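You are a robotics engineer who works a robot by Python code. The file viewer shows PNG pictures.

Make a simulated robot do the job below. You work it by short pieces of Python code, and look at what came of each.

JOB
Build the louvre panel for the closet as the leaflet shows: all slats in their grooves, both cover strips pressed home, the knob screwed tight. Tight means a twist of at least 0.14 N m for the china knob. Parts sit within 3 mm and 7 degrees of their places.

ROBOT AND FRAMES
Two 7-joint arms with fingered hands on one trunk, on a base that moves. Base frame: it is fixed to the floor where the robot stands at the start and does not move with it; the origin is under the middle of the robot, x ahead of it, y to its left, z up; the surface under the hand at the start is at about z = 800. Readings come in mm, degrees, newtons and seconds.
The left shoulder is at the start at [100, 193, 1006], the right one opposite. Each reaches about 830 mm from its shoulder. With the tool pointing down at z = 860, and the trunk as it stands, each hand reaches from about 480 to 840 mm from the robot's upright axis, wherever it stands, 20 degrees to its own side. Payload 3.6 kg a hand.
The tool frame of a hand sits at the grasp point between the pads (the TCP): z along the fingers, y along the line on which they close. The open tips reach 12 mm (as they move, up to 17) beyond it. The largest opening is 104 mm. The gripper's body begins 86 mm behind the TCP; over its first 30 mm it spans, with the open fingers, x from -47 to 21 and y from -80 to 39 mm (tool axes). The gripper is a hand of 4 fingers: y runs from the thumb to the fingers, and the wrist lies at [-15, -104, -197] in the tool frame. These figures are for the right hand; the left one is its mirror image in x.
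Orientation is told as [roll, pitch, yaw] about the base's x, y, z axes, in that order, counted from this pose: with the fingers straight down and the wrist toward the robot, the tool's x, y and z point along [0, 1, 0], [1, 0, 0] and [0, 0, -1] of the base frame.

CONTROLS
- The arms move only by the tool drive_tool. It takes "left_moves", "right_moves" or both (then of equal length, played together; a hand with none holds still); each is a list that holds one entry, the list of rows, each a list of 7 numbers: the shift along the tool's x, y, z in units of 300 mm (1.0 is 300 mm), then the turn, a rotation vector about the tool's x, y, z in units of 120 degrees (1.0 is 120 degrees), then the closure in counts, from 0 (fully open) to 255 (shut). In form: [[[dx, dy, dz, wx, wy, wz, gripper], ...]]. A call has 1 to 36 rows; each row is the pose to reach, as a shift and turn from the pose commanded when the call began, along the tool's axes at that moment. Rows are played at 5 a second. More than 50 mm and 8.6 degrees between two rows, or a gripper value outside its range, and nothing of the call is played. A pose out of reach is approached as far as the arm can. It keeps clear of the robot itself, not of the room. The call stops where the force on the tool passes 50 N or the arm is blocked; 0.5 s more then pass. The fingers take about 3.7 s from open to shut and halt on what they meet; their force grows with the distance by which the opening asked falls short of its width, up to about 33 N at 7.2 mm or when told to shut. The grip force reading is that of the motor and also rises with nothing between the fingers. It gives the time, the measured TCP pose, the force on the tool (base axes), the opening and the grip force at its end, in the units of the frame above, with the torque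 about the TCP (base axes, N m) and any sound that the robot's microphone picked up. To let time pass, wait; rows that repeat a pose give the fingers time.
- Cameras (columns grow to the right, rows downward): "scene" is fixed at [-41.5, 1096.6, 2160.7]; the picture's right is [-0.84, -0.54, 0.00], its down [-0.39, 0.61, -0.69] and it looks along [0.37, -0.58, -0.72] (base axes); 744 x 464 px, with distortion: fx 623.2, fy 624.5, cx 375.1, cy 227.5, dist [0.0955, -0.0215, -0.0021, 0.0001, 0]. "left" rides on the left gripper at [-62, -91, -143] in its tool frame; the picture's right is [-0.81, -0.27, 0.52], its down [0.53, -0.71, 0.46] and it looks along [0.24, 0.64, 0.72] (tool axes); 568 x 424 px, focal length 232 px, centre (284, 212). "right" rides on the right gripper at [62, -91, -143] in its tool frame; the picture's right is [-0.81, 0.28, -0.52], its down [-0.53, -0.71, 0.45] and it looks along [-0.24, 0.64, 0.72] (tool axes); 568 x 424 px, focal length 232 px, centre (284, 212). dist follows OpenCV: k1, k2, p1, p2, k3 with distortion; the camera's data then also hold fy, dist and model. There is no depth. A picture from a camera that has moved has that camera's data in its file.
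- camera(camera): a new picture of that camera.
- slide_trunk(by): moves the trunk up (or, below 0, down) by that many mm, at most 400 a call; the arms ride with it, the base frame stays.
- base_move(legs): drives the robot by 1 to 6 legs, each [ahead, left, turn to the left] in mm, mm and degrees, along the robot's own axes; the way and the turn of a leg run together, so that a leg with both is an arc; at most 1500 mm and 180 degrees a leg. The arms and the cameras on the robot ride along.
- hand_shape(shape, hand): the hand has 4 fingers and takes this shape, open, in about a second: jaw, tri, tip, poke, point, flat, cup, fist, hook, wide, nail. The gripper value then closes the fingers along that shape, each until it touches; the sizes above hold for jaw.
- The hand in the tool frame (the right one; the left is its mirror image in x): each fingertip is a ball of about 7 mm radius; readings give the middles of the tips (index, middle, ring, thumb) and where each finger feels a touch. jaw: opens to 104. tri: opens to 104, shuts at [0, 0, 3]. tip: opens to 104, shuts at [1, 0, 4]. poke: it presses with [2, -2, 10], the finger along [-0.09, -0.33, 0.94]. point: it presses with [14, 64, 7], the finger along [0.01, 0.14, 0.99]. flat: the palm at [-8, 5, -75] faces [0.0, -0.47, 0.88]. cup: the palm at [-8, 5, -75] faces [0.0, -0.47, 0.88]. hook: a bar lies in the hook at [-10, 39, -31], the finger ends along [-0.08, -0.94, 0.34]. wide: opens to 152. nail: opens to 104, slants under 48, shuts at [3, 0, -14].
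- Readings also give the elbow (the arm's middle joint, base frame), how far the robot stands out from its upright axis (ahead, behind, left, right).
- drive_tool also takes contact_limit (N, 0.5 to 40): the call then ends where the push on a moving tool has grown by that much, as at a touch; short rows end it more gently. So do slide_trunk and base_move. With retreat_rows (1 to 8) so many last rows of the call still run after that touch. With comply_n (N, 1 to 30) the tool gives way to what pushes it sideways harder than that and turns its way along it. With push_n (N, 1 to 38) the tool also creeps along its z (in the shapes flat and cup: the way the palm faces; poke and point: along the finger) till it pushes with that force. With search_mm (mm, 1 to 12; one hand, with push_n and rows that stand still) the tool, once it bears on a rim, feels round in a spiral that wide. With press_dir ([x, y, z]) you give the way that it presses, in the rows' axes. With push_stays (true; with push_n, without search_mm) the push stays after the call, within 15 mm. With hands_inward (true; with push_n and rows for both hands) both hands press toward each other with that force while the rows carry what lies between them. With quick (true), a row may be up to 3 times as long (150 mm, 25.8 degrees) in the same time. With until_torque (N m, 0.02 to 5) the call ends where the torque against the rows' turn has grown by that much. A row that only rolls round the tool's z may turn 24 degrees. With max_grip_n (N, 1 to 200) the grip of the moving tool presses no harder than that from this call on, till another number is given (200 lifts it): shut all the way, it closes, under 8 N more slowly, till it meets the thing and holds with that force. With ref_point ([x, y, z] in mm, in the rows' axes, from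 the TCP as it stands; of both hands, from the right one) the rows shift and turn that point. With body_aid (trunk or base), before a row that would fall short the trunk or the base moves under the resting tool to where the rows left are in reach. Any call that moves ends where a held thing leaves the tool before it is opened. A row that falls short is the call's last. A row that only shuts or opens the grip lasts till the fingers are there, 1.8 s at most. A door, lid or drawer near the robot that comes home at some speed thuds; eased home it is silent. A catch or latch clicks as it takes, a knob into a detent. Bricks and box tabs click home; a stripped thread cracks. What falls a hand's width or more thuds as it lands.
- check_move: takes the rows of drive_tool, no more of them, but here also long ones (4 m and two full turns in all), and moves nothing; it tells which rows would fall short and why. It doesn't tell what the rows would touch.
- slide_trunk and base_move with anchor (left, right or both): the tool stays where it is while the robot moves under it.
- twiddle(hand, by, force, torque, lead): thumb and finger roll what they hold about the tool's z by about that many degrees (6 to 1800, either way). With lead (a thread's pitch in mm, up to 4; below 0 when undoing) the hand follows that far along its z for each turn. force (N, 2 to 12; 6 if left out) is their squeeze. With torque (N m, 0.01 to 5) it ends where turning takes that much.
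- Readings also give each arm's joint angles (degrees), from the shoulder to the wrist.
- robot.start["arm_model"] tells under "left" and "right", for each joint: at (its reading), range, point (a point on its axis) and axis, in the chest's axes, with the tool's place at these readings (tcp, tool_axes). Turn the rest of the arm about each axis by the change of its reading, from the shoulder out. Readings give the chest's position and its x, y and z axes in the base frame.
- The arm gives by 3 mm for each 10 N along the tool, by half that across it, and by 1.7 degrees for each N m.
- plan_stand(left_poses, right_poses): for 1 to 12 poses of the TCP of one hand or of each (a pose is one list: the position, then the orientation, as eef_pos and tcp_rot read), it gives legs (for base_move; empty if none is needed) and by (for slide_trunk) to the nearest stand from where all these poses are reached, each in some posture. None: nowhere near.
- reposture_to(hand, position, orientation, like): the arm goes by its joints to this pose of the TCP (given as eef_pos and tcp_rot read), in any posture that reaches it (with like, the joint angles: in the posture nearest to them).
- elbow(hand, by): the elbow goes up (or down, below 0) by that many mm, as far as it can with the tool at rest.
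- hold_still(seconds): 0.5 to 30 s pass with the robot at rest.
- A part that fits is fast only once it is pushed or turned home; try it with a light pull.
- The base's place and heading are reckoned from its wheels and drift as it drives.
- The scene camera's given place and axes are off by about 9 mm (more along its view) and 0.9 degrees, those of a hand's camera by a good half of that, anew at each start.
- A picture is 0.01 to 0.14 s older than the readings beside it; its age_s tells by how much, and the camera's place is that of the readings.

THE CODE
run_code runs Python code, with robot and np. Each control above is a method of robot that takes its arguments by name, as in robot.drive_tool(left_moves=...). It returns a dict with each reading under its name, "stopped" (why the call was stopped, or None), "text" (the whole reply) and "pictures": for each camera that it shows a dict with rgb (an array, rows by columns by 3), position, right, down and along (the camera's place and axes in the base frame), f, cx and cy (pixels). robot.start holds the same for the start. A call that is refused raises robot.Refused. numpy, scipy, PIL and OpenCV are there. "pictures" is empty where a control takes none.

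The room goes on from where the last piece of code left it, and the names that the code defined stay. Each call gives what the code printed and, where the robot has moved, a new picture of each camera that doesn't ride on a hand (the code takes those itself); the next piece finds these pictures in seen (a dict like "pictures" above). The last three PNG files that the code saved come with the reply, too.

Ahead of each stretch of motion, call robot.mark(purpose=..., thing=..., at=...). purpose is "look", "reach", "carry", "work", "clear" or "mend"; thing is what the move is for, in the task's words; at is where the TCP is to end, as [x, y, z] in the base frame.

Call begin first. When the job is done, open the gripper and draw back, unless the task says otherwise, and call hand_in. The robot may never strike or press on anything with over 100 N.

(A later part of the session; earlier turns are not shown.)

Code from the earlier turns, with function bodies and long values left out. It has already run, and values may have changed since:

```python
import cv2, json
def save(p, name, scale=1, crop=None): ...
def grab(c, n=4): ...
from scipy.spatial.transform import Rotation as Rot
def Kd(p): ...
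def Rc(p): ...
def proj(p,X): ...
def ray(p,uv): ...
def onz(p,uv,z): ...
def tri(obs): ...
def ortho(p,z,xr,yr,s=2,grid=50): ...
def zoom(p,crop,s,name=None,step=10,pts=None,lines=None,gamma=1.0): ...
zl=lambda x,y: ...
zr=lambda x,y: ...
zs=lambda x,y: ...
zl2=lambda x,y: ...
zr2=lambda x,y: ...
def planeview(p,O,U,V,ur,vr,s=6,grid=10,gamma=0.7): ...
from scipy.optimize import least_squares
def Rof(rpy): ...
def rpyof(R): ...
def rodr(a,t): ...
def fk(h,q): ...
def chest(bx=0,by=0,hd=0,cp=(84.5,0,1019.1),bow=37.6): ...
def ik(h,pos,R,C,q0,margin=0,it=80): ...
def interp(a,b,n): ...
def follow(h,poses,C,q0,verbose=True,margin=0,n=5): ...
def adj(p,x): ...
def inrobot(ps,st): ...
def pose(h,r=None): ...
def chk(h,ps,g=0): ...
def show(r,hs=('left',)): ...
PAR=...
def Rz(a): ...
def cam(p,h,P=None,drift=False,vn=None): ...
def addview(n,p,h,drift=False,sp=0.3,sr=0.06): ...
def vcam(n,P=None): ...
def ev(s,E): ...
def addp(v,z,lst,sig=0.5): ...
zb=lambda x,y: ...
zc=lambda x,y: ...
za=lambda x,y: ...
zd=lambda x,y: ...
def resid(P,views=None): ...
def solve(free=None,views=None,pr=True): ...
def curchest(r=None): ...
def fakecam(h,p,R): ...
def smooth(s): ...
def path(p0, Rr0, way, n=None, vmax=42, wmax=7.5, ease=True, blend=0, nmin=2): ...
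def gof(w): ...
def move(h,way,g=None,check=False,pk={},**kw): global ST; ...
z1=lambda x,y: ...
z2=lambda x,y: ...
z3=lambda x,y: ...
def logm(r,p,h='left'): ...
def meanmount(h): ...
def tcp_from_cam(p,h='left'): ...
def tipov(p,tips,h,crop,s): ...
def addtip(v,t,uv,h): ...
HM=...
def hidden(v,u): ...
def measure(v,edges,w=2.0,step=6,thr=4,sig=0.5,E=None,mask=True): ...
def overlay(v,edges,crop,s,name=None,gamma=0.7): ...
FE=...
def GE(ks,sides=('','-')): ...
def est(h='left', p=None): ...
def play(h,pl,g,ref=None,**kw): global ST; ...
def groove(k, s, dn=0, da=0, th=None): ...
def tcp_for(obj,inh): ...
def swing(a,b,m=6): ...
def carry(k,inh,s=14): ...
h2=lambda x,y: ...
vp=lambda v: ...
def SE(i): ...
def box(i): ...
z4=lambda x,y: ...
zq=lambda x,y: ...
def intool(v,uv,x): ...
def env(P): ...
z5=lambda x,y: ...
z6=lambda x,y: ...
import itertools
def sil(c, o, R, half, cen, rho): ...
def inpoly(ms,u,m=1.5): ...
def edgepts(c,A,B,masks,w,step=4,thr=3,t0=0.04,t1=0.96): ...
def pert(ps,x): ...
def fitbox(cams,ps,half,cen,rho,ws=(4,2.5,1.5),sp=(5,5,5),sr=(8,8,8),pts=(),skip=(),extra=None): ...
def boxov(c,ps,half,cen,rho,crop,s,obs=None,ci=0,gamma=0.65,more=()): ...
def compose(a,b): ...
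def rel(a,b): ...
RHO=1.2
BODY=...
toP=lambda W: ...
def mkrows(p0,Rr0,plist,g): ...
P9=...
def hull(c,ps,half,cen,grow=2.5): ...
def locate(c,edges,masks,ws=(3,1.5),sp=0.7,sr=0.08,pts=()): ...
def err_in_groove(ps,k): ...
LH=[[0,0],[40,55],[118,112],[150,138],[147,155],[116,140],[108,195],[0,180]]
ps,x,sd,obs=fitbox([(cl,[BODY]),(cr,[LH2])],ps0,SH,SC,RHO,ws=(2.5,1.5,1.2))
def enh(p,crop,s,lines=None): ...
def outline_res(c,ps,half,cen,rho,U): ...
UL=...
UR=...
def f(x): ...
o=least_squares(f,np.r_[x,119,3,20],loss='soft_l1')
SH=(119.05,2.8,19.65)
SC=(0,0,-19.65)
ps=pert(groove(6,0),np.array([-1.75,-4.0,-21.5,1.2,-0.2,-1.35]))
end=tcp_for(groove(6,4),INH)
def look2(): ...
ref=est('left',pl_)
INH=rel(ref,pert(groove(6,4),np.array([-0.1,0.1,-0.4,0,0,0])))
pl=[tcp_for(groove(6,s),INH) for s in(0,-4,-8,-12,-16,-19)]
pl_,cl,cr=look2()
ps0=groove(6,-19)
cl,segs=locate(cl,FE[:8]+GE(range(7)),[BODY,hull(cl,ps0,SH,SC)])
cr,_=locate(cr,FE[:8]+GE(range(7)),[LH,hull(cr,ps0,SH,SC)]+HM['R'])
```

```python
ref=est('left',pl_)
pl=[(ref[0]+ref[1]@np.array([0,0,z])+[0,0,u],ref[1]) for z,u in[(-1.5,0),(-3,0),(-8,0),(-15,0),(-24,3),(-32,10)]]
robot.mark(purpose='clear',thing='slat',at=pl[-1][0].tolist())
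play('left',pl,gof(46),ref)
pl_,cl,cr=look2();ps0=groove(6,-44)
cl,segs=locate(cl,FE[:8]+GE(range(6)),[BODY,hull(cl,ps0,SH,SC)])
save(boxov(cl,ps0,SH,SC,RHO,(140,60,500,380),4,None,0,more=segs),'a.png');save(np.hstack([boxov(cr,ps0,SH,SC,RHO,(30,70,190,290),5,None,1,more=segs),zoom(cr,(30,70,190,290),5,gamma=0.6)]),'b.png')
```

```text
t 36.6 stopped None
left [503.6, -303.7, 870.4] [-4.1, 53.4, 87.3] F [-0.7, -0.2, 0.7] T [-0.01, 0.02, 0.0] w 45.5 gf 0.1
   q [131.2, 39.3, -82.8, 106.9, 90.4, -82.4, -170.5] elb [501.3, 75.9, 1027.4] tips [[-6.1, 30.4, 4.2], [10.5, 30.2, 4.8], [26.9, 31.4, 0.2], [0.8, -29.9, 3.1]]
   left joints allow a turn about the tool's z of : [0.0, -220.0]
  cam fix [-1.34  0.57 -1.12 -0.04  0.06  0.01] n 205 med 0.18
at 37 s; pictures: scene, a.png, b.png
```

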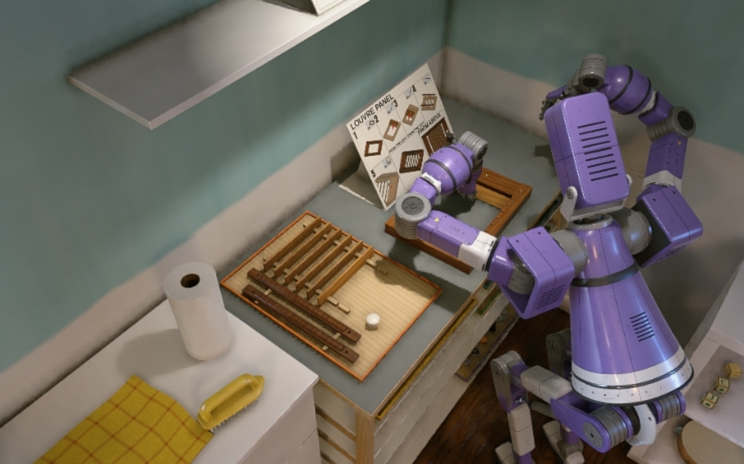

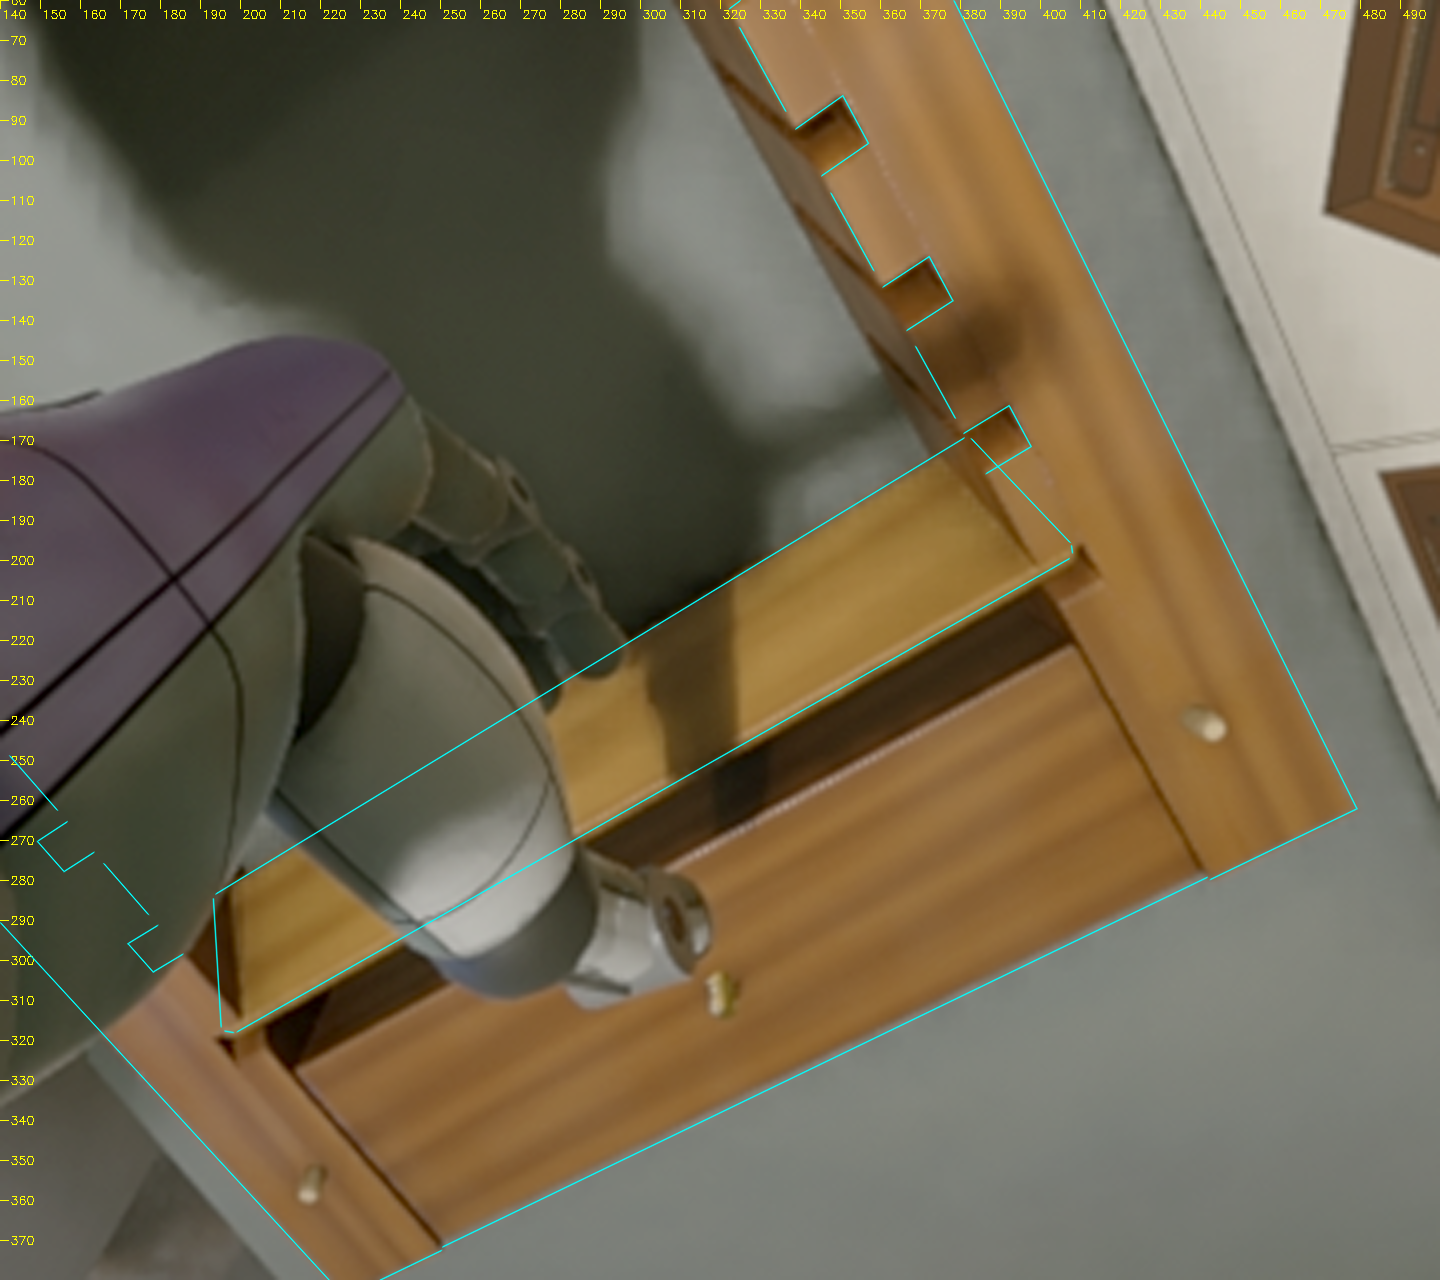

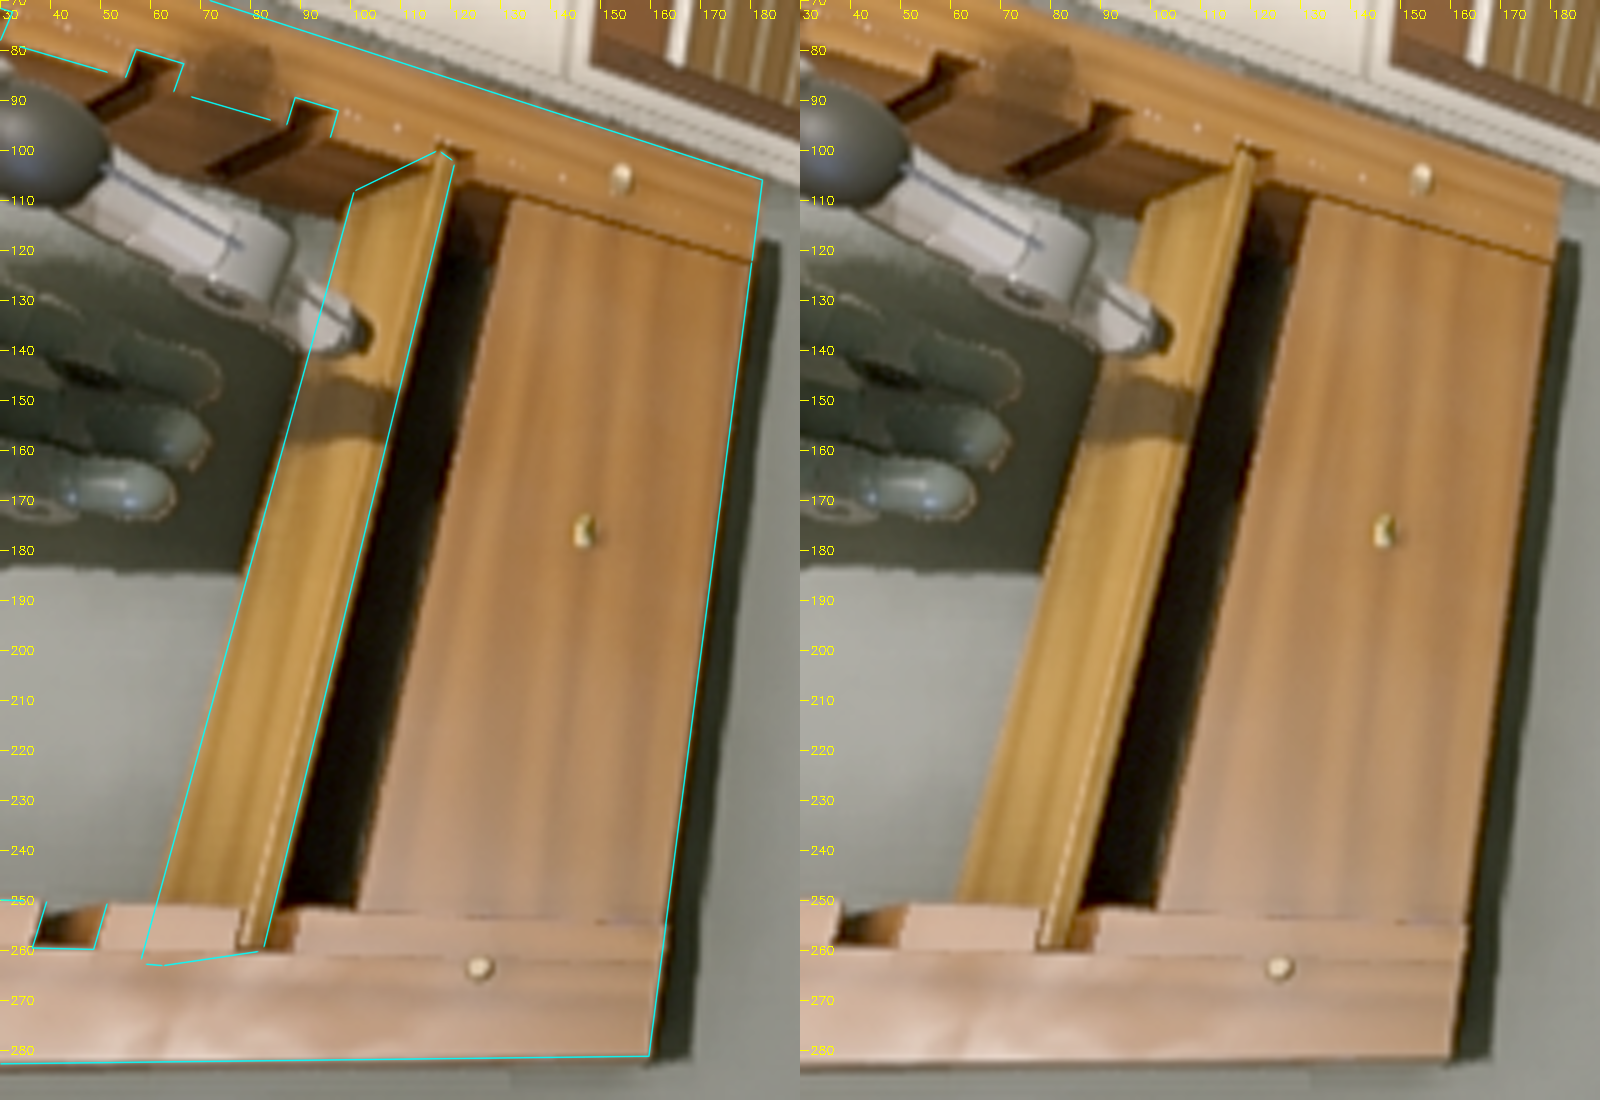

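```python
ref=est('left',pl_)
def slatgrip(i,depth=8):
    p=env(PAR)['K'](i,0,0,-depth-4);p[2]+=4;R=Rof([0,0,PAR['ra']]);return p+R@np.array([-2,0,0]),R
pg,Rg=slatgrip(1);pre=(pg+[0,0,30],Rg)
Wb=[[502,-285,895,-4,44,-250],[501,-230,902,-3,28,-215],[505,-150,900,-2,14,-180],[522,-55,897,-1,4,-138]]
Wc=[[555,35,893,0,0,-95],[592,125,888,0,0,-48],[pre[0][0],pre[0][1],pre[0][2]+14,0,0,PAR['ra']]]
pl1=path(*ref,toP(Wb),blend=15,vmax=46,wmax=8);pl2=path(*pl1[-1],toP(Wc)+[pre],blend=12,vmax=46,wmax=8)
robot.mark(purpose='reach',thing='second slat',at=pg.tolist())
play('left',pl1,gof(22),ref);play('left',pl2,gof(22),pl1[-1])
P10=grab('left',6);addview('L10',P10,'L',sp=0.5);print(est('left',P10)[0],pre[0])
overlay('L10',box(1)+box(2),(150,90,480,370),4,'a.png');
```

```text
t 41.2 stopped None
left [521.9, -55.2, 896.5] [-1.3, 3.9, -138.0] F [0.1, -0.5, -0.6] T [-0.03, 0.01, 0.01] w 21.4 gf 0.1
   q [140.2, 68.2, -89.5, 99.1, 128.8, -92.6, -70.6] elb [448.4, 227.3, 1040.6] tips [[-5.8, 17.7, 3.5], [11.2, 18.4, 3.9], [26.8, 18.3, -0.4], [0.0, -19.0, 2.3]]
   left joints allow a turn about the tool's z of : [110.0, -220.0]
t 45.8 stopped None
left [627.2, 196.9, 866.9] [0.1, 0.1, -4.6] F [-0.1, -0.4, -0.8] T [0.05, 0.01, 0.0] w 21.4 gf 0.1
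   q [137.2, 109.2, -85.8, 113.8, 73.1, -71.7, 32.4] elb [278.8, 364.2, 997.1] tips [[-5.8, 17.7, 3.5], [11.2, 18.4, 3.9], [26.8, 18.3, -0.4], [0.0, -19.0, 2.3]]
   left joints allow a turn about the tool's z of : [120.0, -70.0]
[626.53 196.2  866.92] [624.43 197.39 867.15]
at 46 s; pictures: scene, a.png
```

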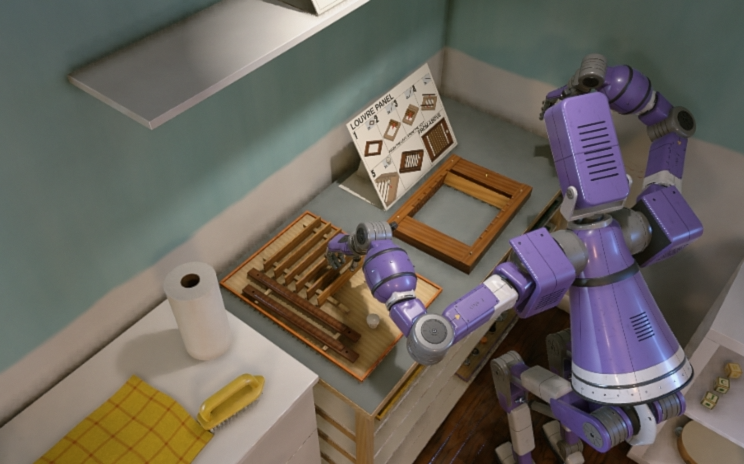

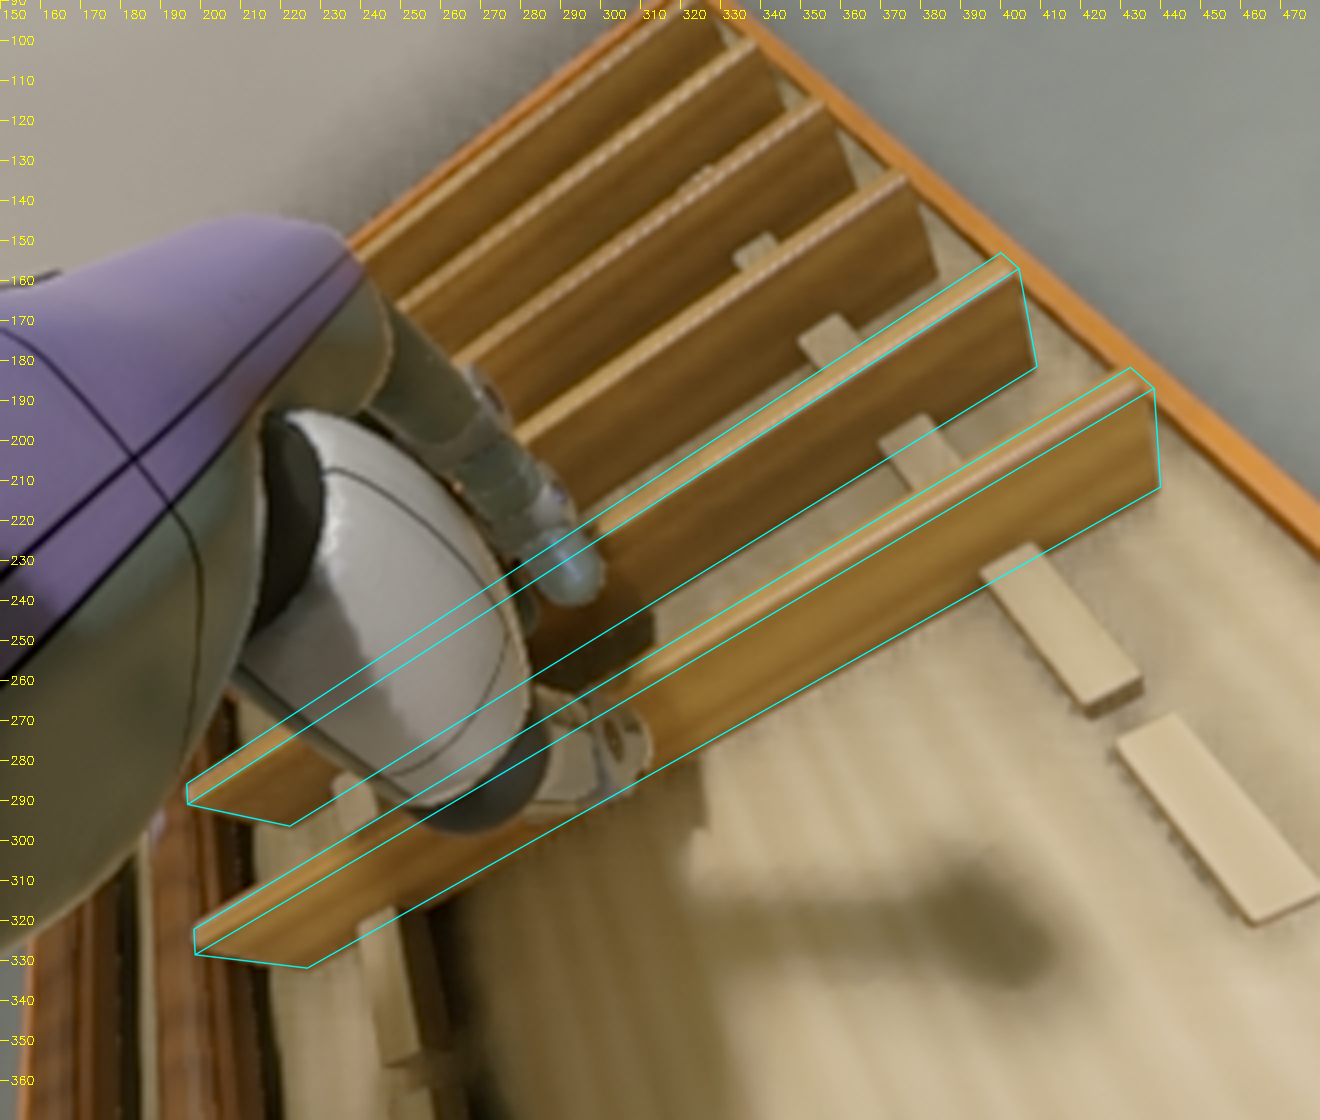

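```python
ref=est('left',P10)
pl=[(pg+[0,0,z],Rg) for z in(22,14,7,2,0,0,0)]
play('left',pl,[gof(15),gof(14),gof(14),255,255,255,255],ref,max_grip_n=4)
P11=grab('left',6);addview('L11',P11,'L',sp=0.5);print(est('left',P11)[0],pg)
overlay('L11',box(1)+box(2),(150,90,480,370),4,'a.png');
```

```text
t 47.7 stopped None
left [623.7, 198.2, 837.5] [0.1, 0.1, -4.1] F [-0.4, 0.5, 0.8] T [0.03, -0.02, -0.03] w 1.7 gf 4.0
   q [137.0, 110.8, -91.2, 115.2, 70.1, -67.0, 34.3] elb [274.9, 363.1, 994.0] tips [[-6.5, 7.4, 4.3], [11.0, 8.6, 4.5], [28.0, 6.7, 1.4], [0.2, -9.3, 3.0]]
   left_mean force : [0.6, -0.03, 1.11]
   left_touch : [[-6.8, 2.4, 3.3], [10.6, 1.4, 4.0], [28.2, 1.6, 1.2], [-0.1, -5.0, 3.1]]
   right_mean force : [0.24, -0.06, 0.23]
   left joints allow a turn about the tool's z of : [180.0, -80.0]
[623.56 197.96 837.49] [624.43 197.39 837.15]
at 48 s; pictures: scene, a.png
```

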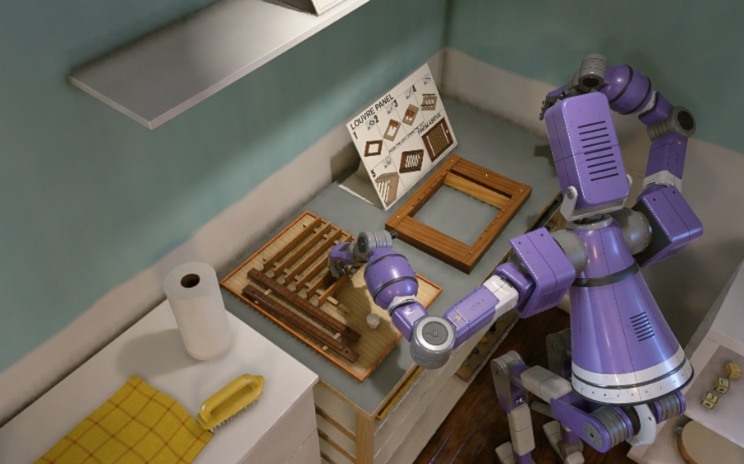

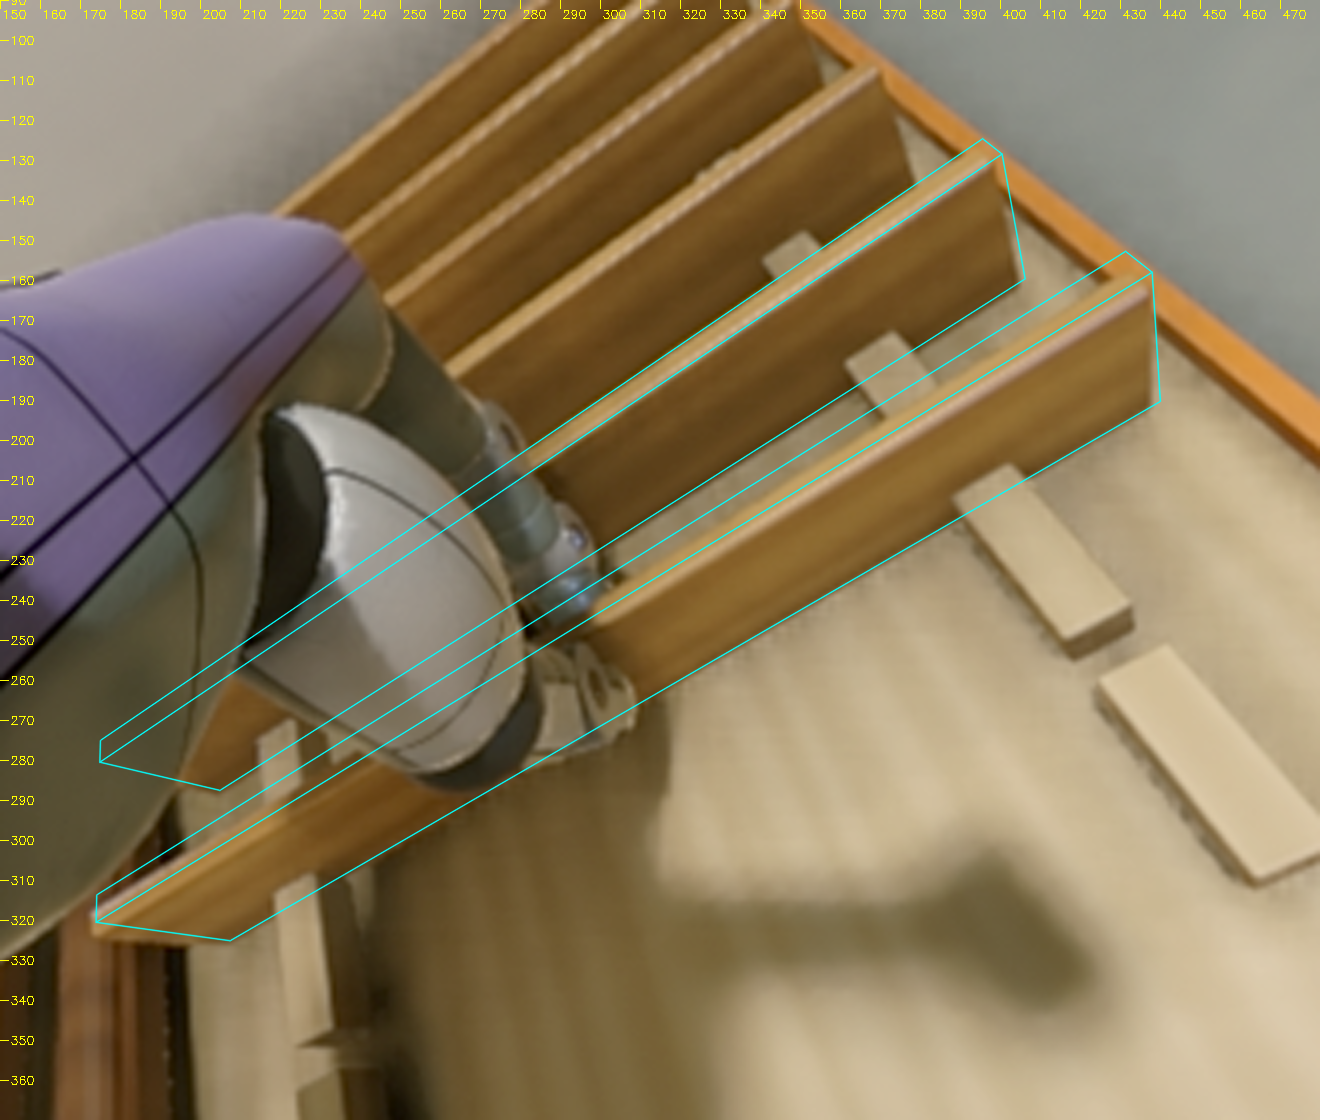

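```python
ref=est('left',P11)
robot.mark(purpose='carry',thing='second slat',at=tcp_for(groove(4,-30),(np.array([2,-1.5,31.5]),np.eye(3)))[0].tolist())
play('left',[(ref[0]+[0,0,z],ref[1]) for z in(5,11,17)],255,ref)
P12a=robot.camera(camera='left')['pictures']['left']
P12=grab('left',6)
save(np.vstack([zoom(p,(150,130,470,350),3,gamma=0.7) for p in(P11,P12)]),'a.png')
```

```text
t 48.8 stopped None
left [623.1, 196.3, 855.0] [0.1, 0.0, -4.1] F [-0.3, -0.7, 0.1] T [0.0, 0.0, -0.02] w 0.0 gf 4.5
   q [137.3, 110.3, -88.2, 114.8, 71.7, -69.9, 33.5] elb [276.2, 360.6, 994.9] tips [[-6.5, 7.4, 4.3], [10.4, 7.3, 5.1], [27.4, 4.7, 0.9], [0.2, -9.3, 3.0]]
   left_touch : [[-7.2, 1.8, 4.3], [11.3, 1.8, 4.2], [27.2, -1.1, 0.9], [0.6, -4.4, 2.3]]
   left joints allow a turn about the tool's z of : [130.0, -70.0]
at 49 s; pictures: scene, a.png
```

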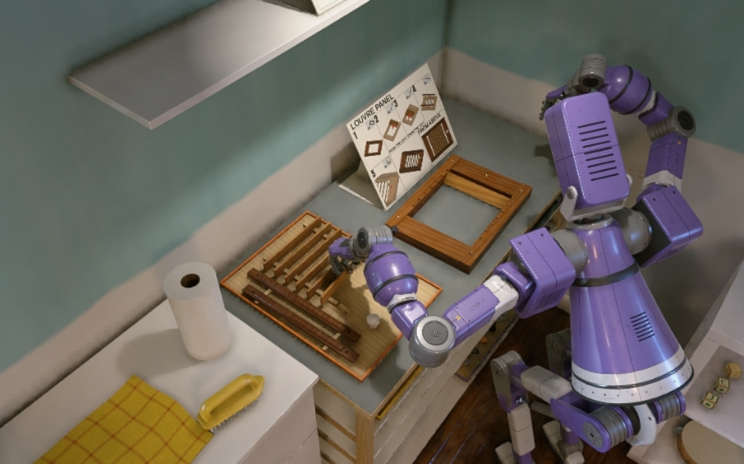

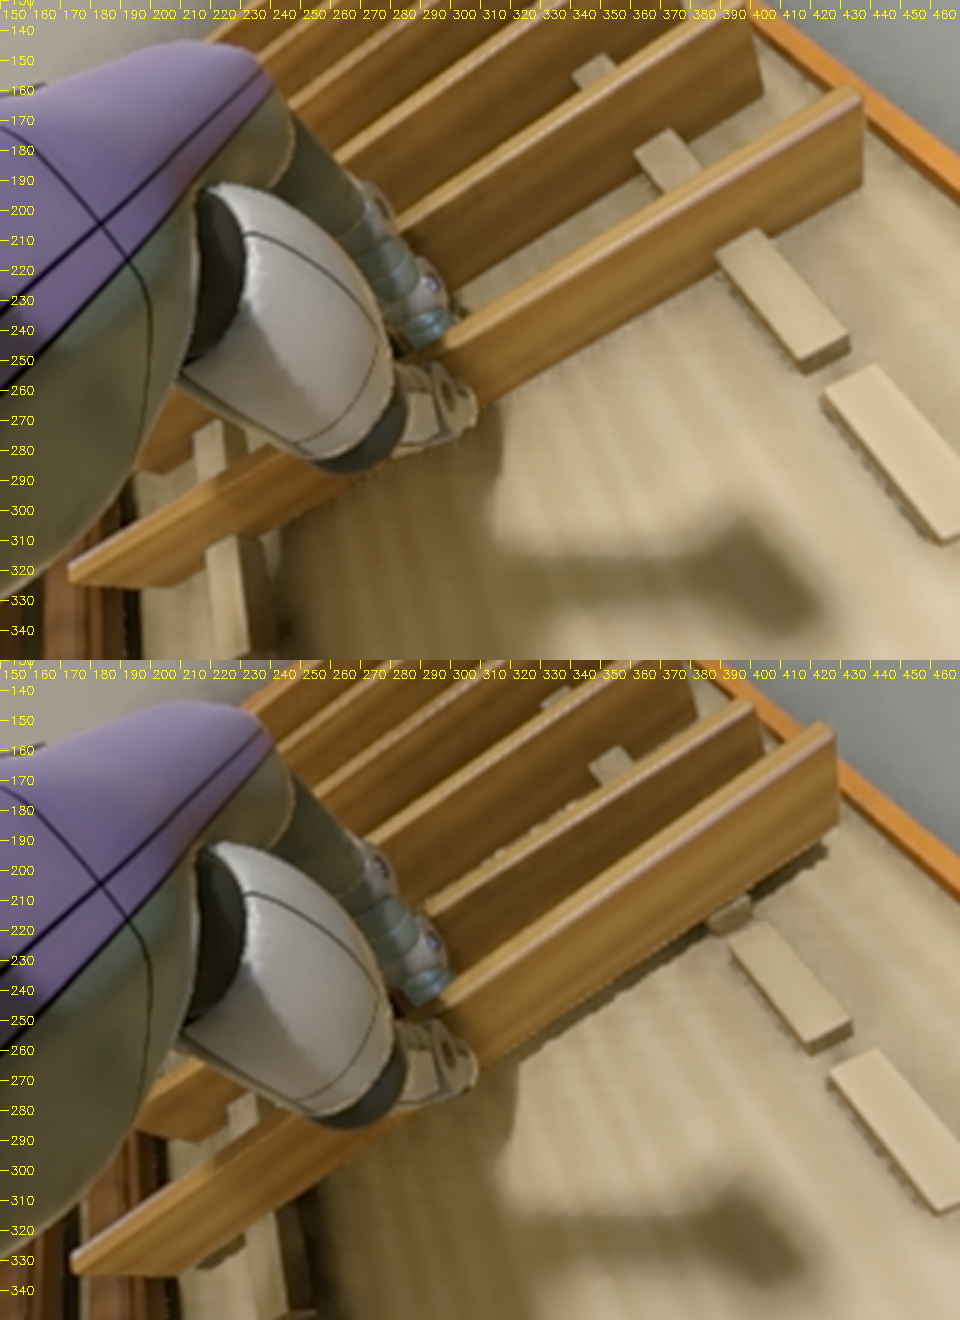

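```python
BODY2=[[0,140],[80,170],[205,138],[240,142],[250,165],[279,190],[302,228],[303,250],[311,262],[310,275],[285,284],[266,291],[245,282],[208,258],[196,286],[160,324],[138,338],[130,380],[100,424],[0,424]]
tp=tcp_from_cam(P12);c12=cam(P12,'L')
I0=(np.array([2,-2.5,31.7]),rodr([0,0,1],np.radians(-4.5))@rodr([1,0,0],np.radians(2)))
ps,x,sd,obs=fitbox([(c12,[BODY2])],compose(tp,I0),SH,SC,RHO,ws=(3,2,1.2))
INH=rel(tp,ps);print(x,sd,INH[0],Rot.from_matrix(INH[1]).as_rotvec(degrees=True))
save(boxov(c12,ps,SH,SC,RHO,(150,130,450,350),5,obs),'a.png')
P13=robot.camera(camera='left');print(P13['time'],np.abs(P13['pictures']['left']['rgb'].astype(float)-P12a['rgb'])[150:250,300:430].mean(),np.abs(P13['pictures']['left']['rgb'].astype(float)-P12a['rgb'])[300:400,300:430].mean())
```

```text
[ 1.07  1.88 -0.44 -3.96 -0.59  0.41] [0.52 0.34 0.59 0.37 0.61 0.36] [ 3.21 -0.7  31.32] [-1.98 -0.52 -4.1 ]
Traceback (most recent call last):
  File "code50", line 8, in <module>
    P13=robot.camera(camera='left');print(P13['time'],np.abs(P13['pictures']['left']['rgb'].astype(float)-P12a['rgb'])[150:250,300:430].mean(),np.abs(P13['pictures']['left']['rgb'].astype(float)-P12a['rgb'])[300:400,300:430].mean())
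                                          ~~~^^^^^^^^
KeyError: 'time'
at 49 s; pictures: a.png
```

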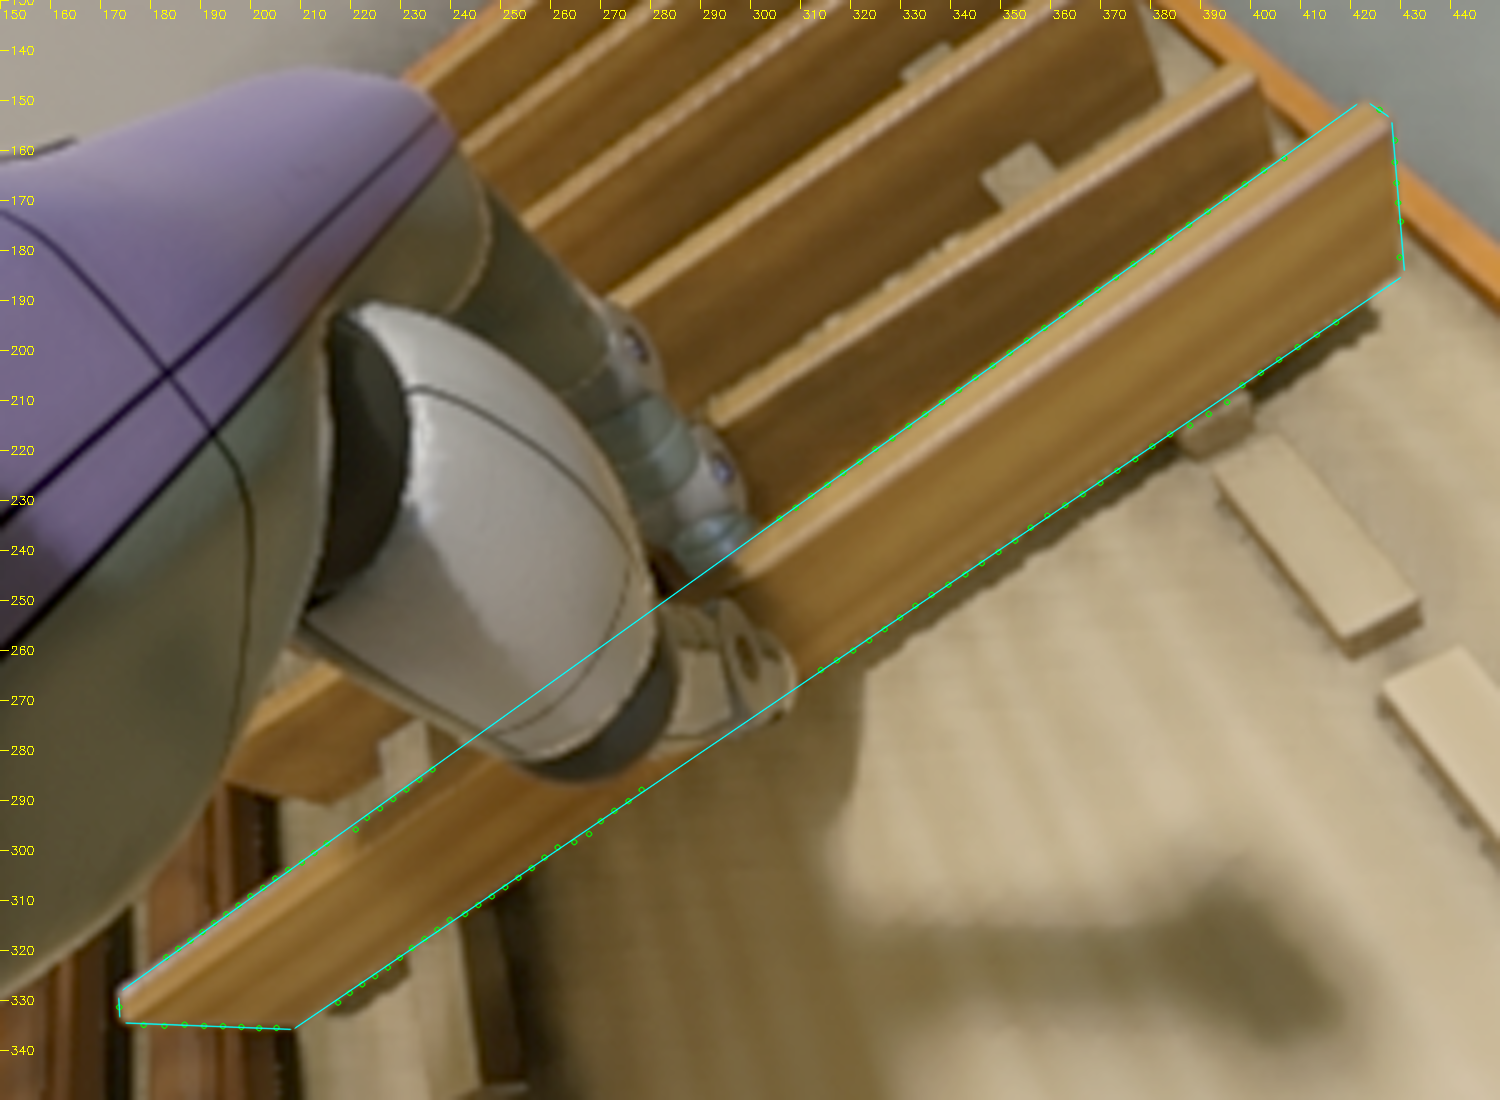

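```python
def carry(k,inh,s=12,ref=None,ztop=897,vmax=36,wmax=6.5):
    ref=ref or est('left');end=tcp_for(groove(k,s),inh);pre=(end[0]+[0,-4,26],end[1])
    top=np.array([ref[0][0],ref[0][1],ztop])
    pl=path(*ref,swing((top,ref[1]),pre)+[end],blend=14,vmax=vmax,wmax=wmax)
    play('left',pl,255,ref); print(len(pl),'goal',end[0],rpyof(end[1]))
carry(4,INH)
pl_,cl,cr=look2();save(pl_,'a.png',2);save(cr,'b.png',2)
```

```text
t 53.4 stopped None
left [486.2, -290.4, 869.5] [-2.9, 40.2, -97.0] F [-0.1, -0.2, -1.3] T [0.0, -0.05, 0.01] w 0.5 gf 3.2
   q [136.6, 14.7, -89.0, 72.1, 99.2, -99.1, -5.7] elb [472.4, -52.9, 1052.8] tips [[-6.5, 7.4, 4.3], [9.9, 8.0, 3.5], [27.4, 4.7, 0.9], [-1.0, -10.0, 2.6]]
   left_touch : [[-6.7, 2.0, 4.3], [9.7, 1.0, 4.3], [26.9, -0.8, 1.0], [0.1, -3.9, 3.1]]
   left joints allow a turn about the tool's z of : [50.0, -130.0]
21 goal [ 483.94 -291.3   871.9 ] [ -2.83  39.88 -97.15]
at 53 s; pictures: scene, a.png, b.png
```

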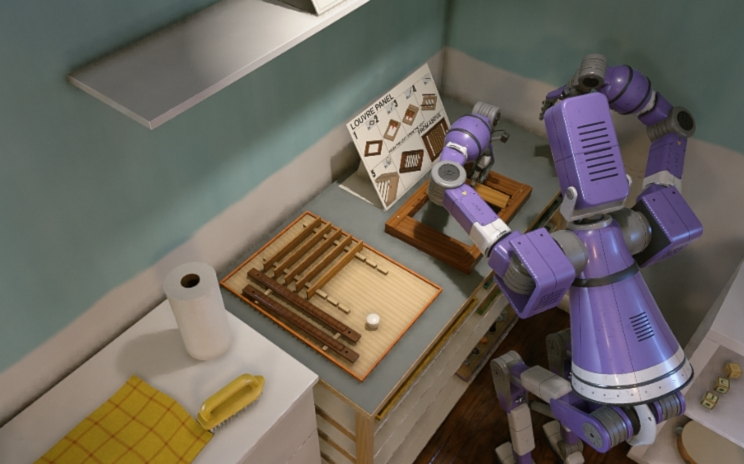

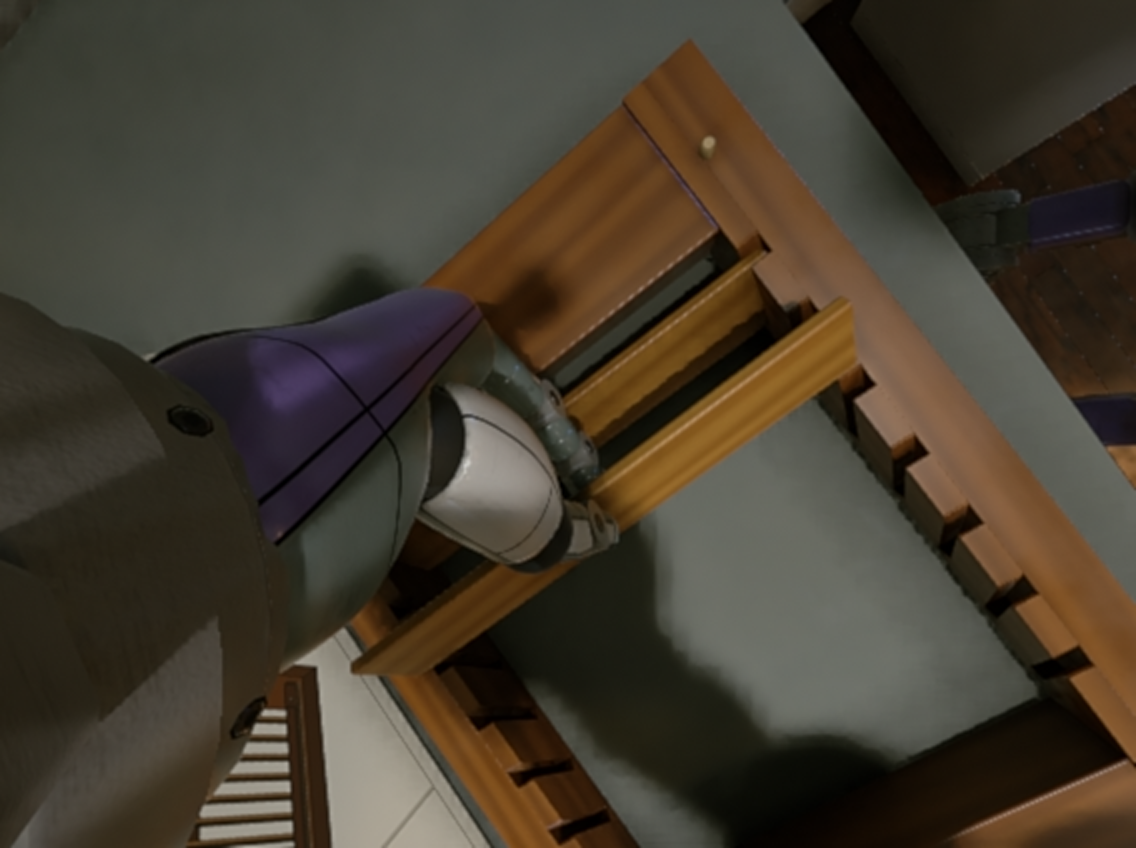

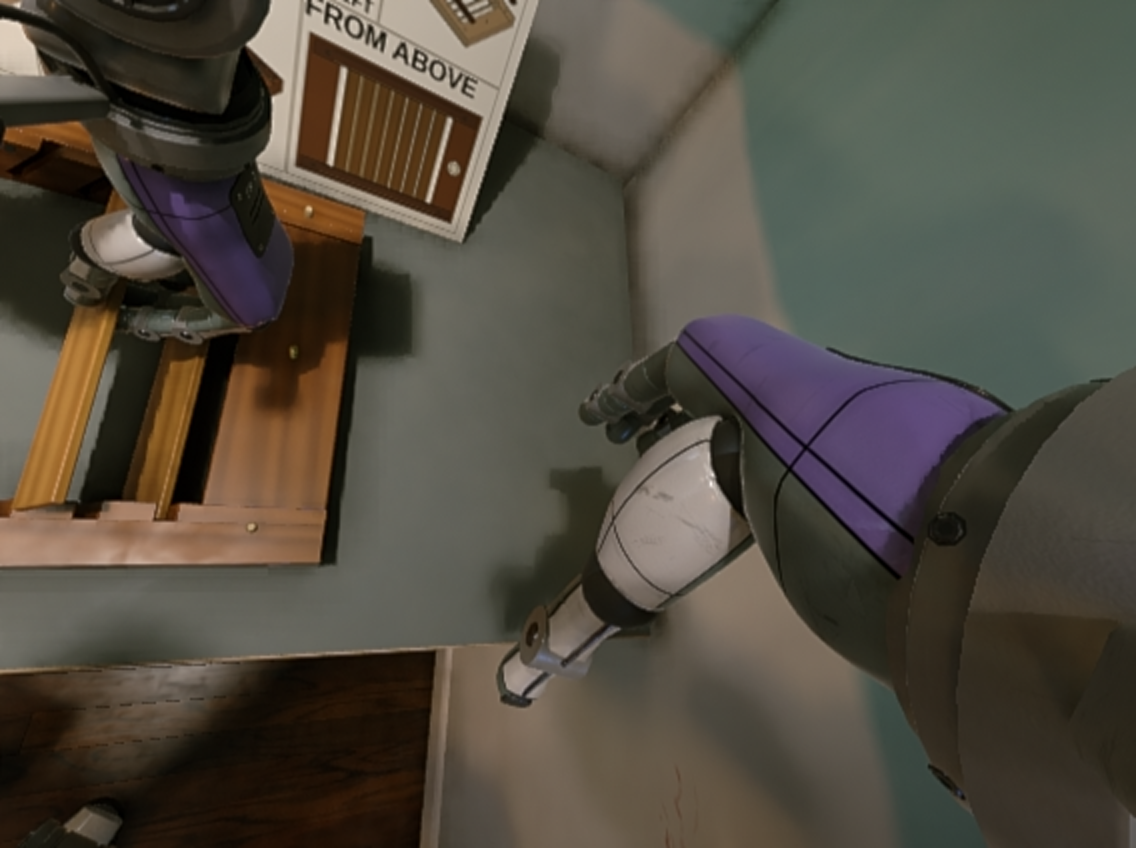

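```python
FILLED=[6]
def handmask(c,tp):
    pts=[(x,y,z) for x in(-18,38) for y,z in[(-22,12),(18,12),(40,-10),(50,-80),(-45,-20),(-70,-70),(-90,-130),(10,-140)]]+[(x,y,z) for x in(-70,60) for y,z in[(-130,-150),(-50,-200)]]
    return cv2.convexHull(np.float32(np.clip(proj(c,np.array([tp[0]+tp[1]@np.array(p) for p in pts])),-2000,2000)))[:,0]
def gauge(k,inh,useR=True,pics=None):
    pl_,cl,cr=pics or look2()
    tp=tcp_from_cam(pl_);ps0=compose(tp,inh)
    cl2,segs=locate(cl,FE[:8]+GE([i for i in range(7) if i not in FILLED]),[BODY2,hull(cl,ps0,SH,SC)])
    sh=cl2['position']-cl['position'];tp=(tp[0]+sh,tp[1]);ps0=compose(tp,inh)
    def extra(q):
        p,R=rel(q,tp);return np.array([((p+R@np.array([0,-1.5,3.5]))[1])/0.7])
    ps,x,sd,obs=fitbox([(cl2,[BODY2])],ps0,SH,SC,RHO,ws=(3,2,1.2),extra=extra)
    print('left only',*err_in_groove(ps,k),'sd',sd)
    ims=None
    if useR:
        m=[[-10,-10],[300,-10],[300,proj(cr,tp[0]+tp[1]@np.array([-30,0,0]))[1]+8],[-10,proj(cr,tp[0]+tp[1]@np.array([-30,0,0]))[1]+8]]
        cr,_=locate(cr,FE[:8],[m,hull(cr,ps0,SH,SC)]+HM['R'],sp=0.3,sr=0.03)
        ps,x,sd,obs=fitbox([(cl2,[BODY2]),(cr,[m])],ps,SH,SC,RHO,ws=(1.5,1.2),extra=extra)
        print('both     ',*err_in_groove(ps,k),'sd',sd)
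        save(boxov(cr,ps,SH,SC,RHO,(0,130,130,290),6,obs,1,more=segs),'b.png')
    save(boxov(cl2,ps,SH,SC,RHO,(160,120,470,370),5,obs,0,gamma=0.55,more=segs),'a.png')
    i2=rel(tp,ps);print('in hand',i2[0],Rot.from_matrix(i2[1]).as_rotvec(degrees=True))
    return ps,est('left',pl_),i2
ps,ref,I2=gauge(4,INH,pics=(pl_,cl,cr))
```

```text
cam fix [-0.73 -0.59 -1.11 -0.06 -0.01 -0.02] n 197 med 0.18
left only [ 1.22  1.7  -8.62] [-0.22  0.28 -1.67] sd [0.48 0.27 0.48 0.39 0.55 0.32]
  cam fix [ 0.02 -0.05  0.   -0.   -0.   -0.  ] n 82 med 0.1
both      [ 1.51  1.74 -8.91] [-0.7  -0.08 -1.47] sd [0.14 0.12 0.25 0.23 0.21 0.09]
in hand [ 2.65  0.22 31.87] [-2.96 -0.51 -5.46]
at 53 s; pictures: b.png, a.png
```

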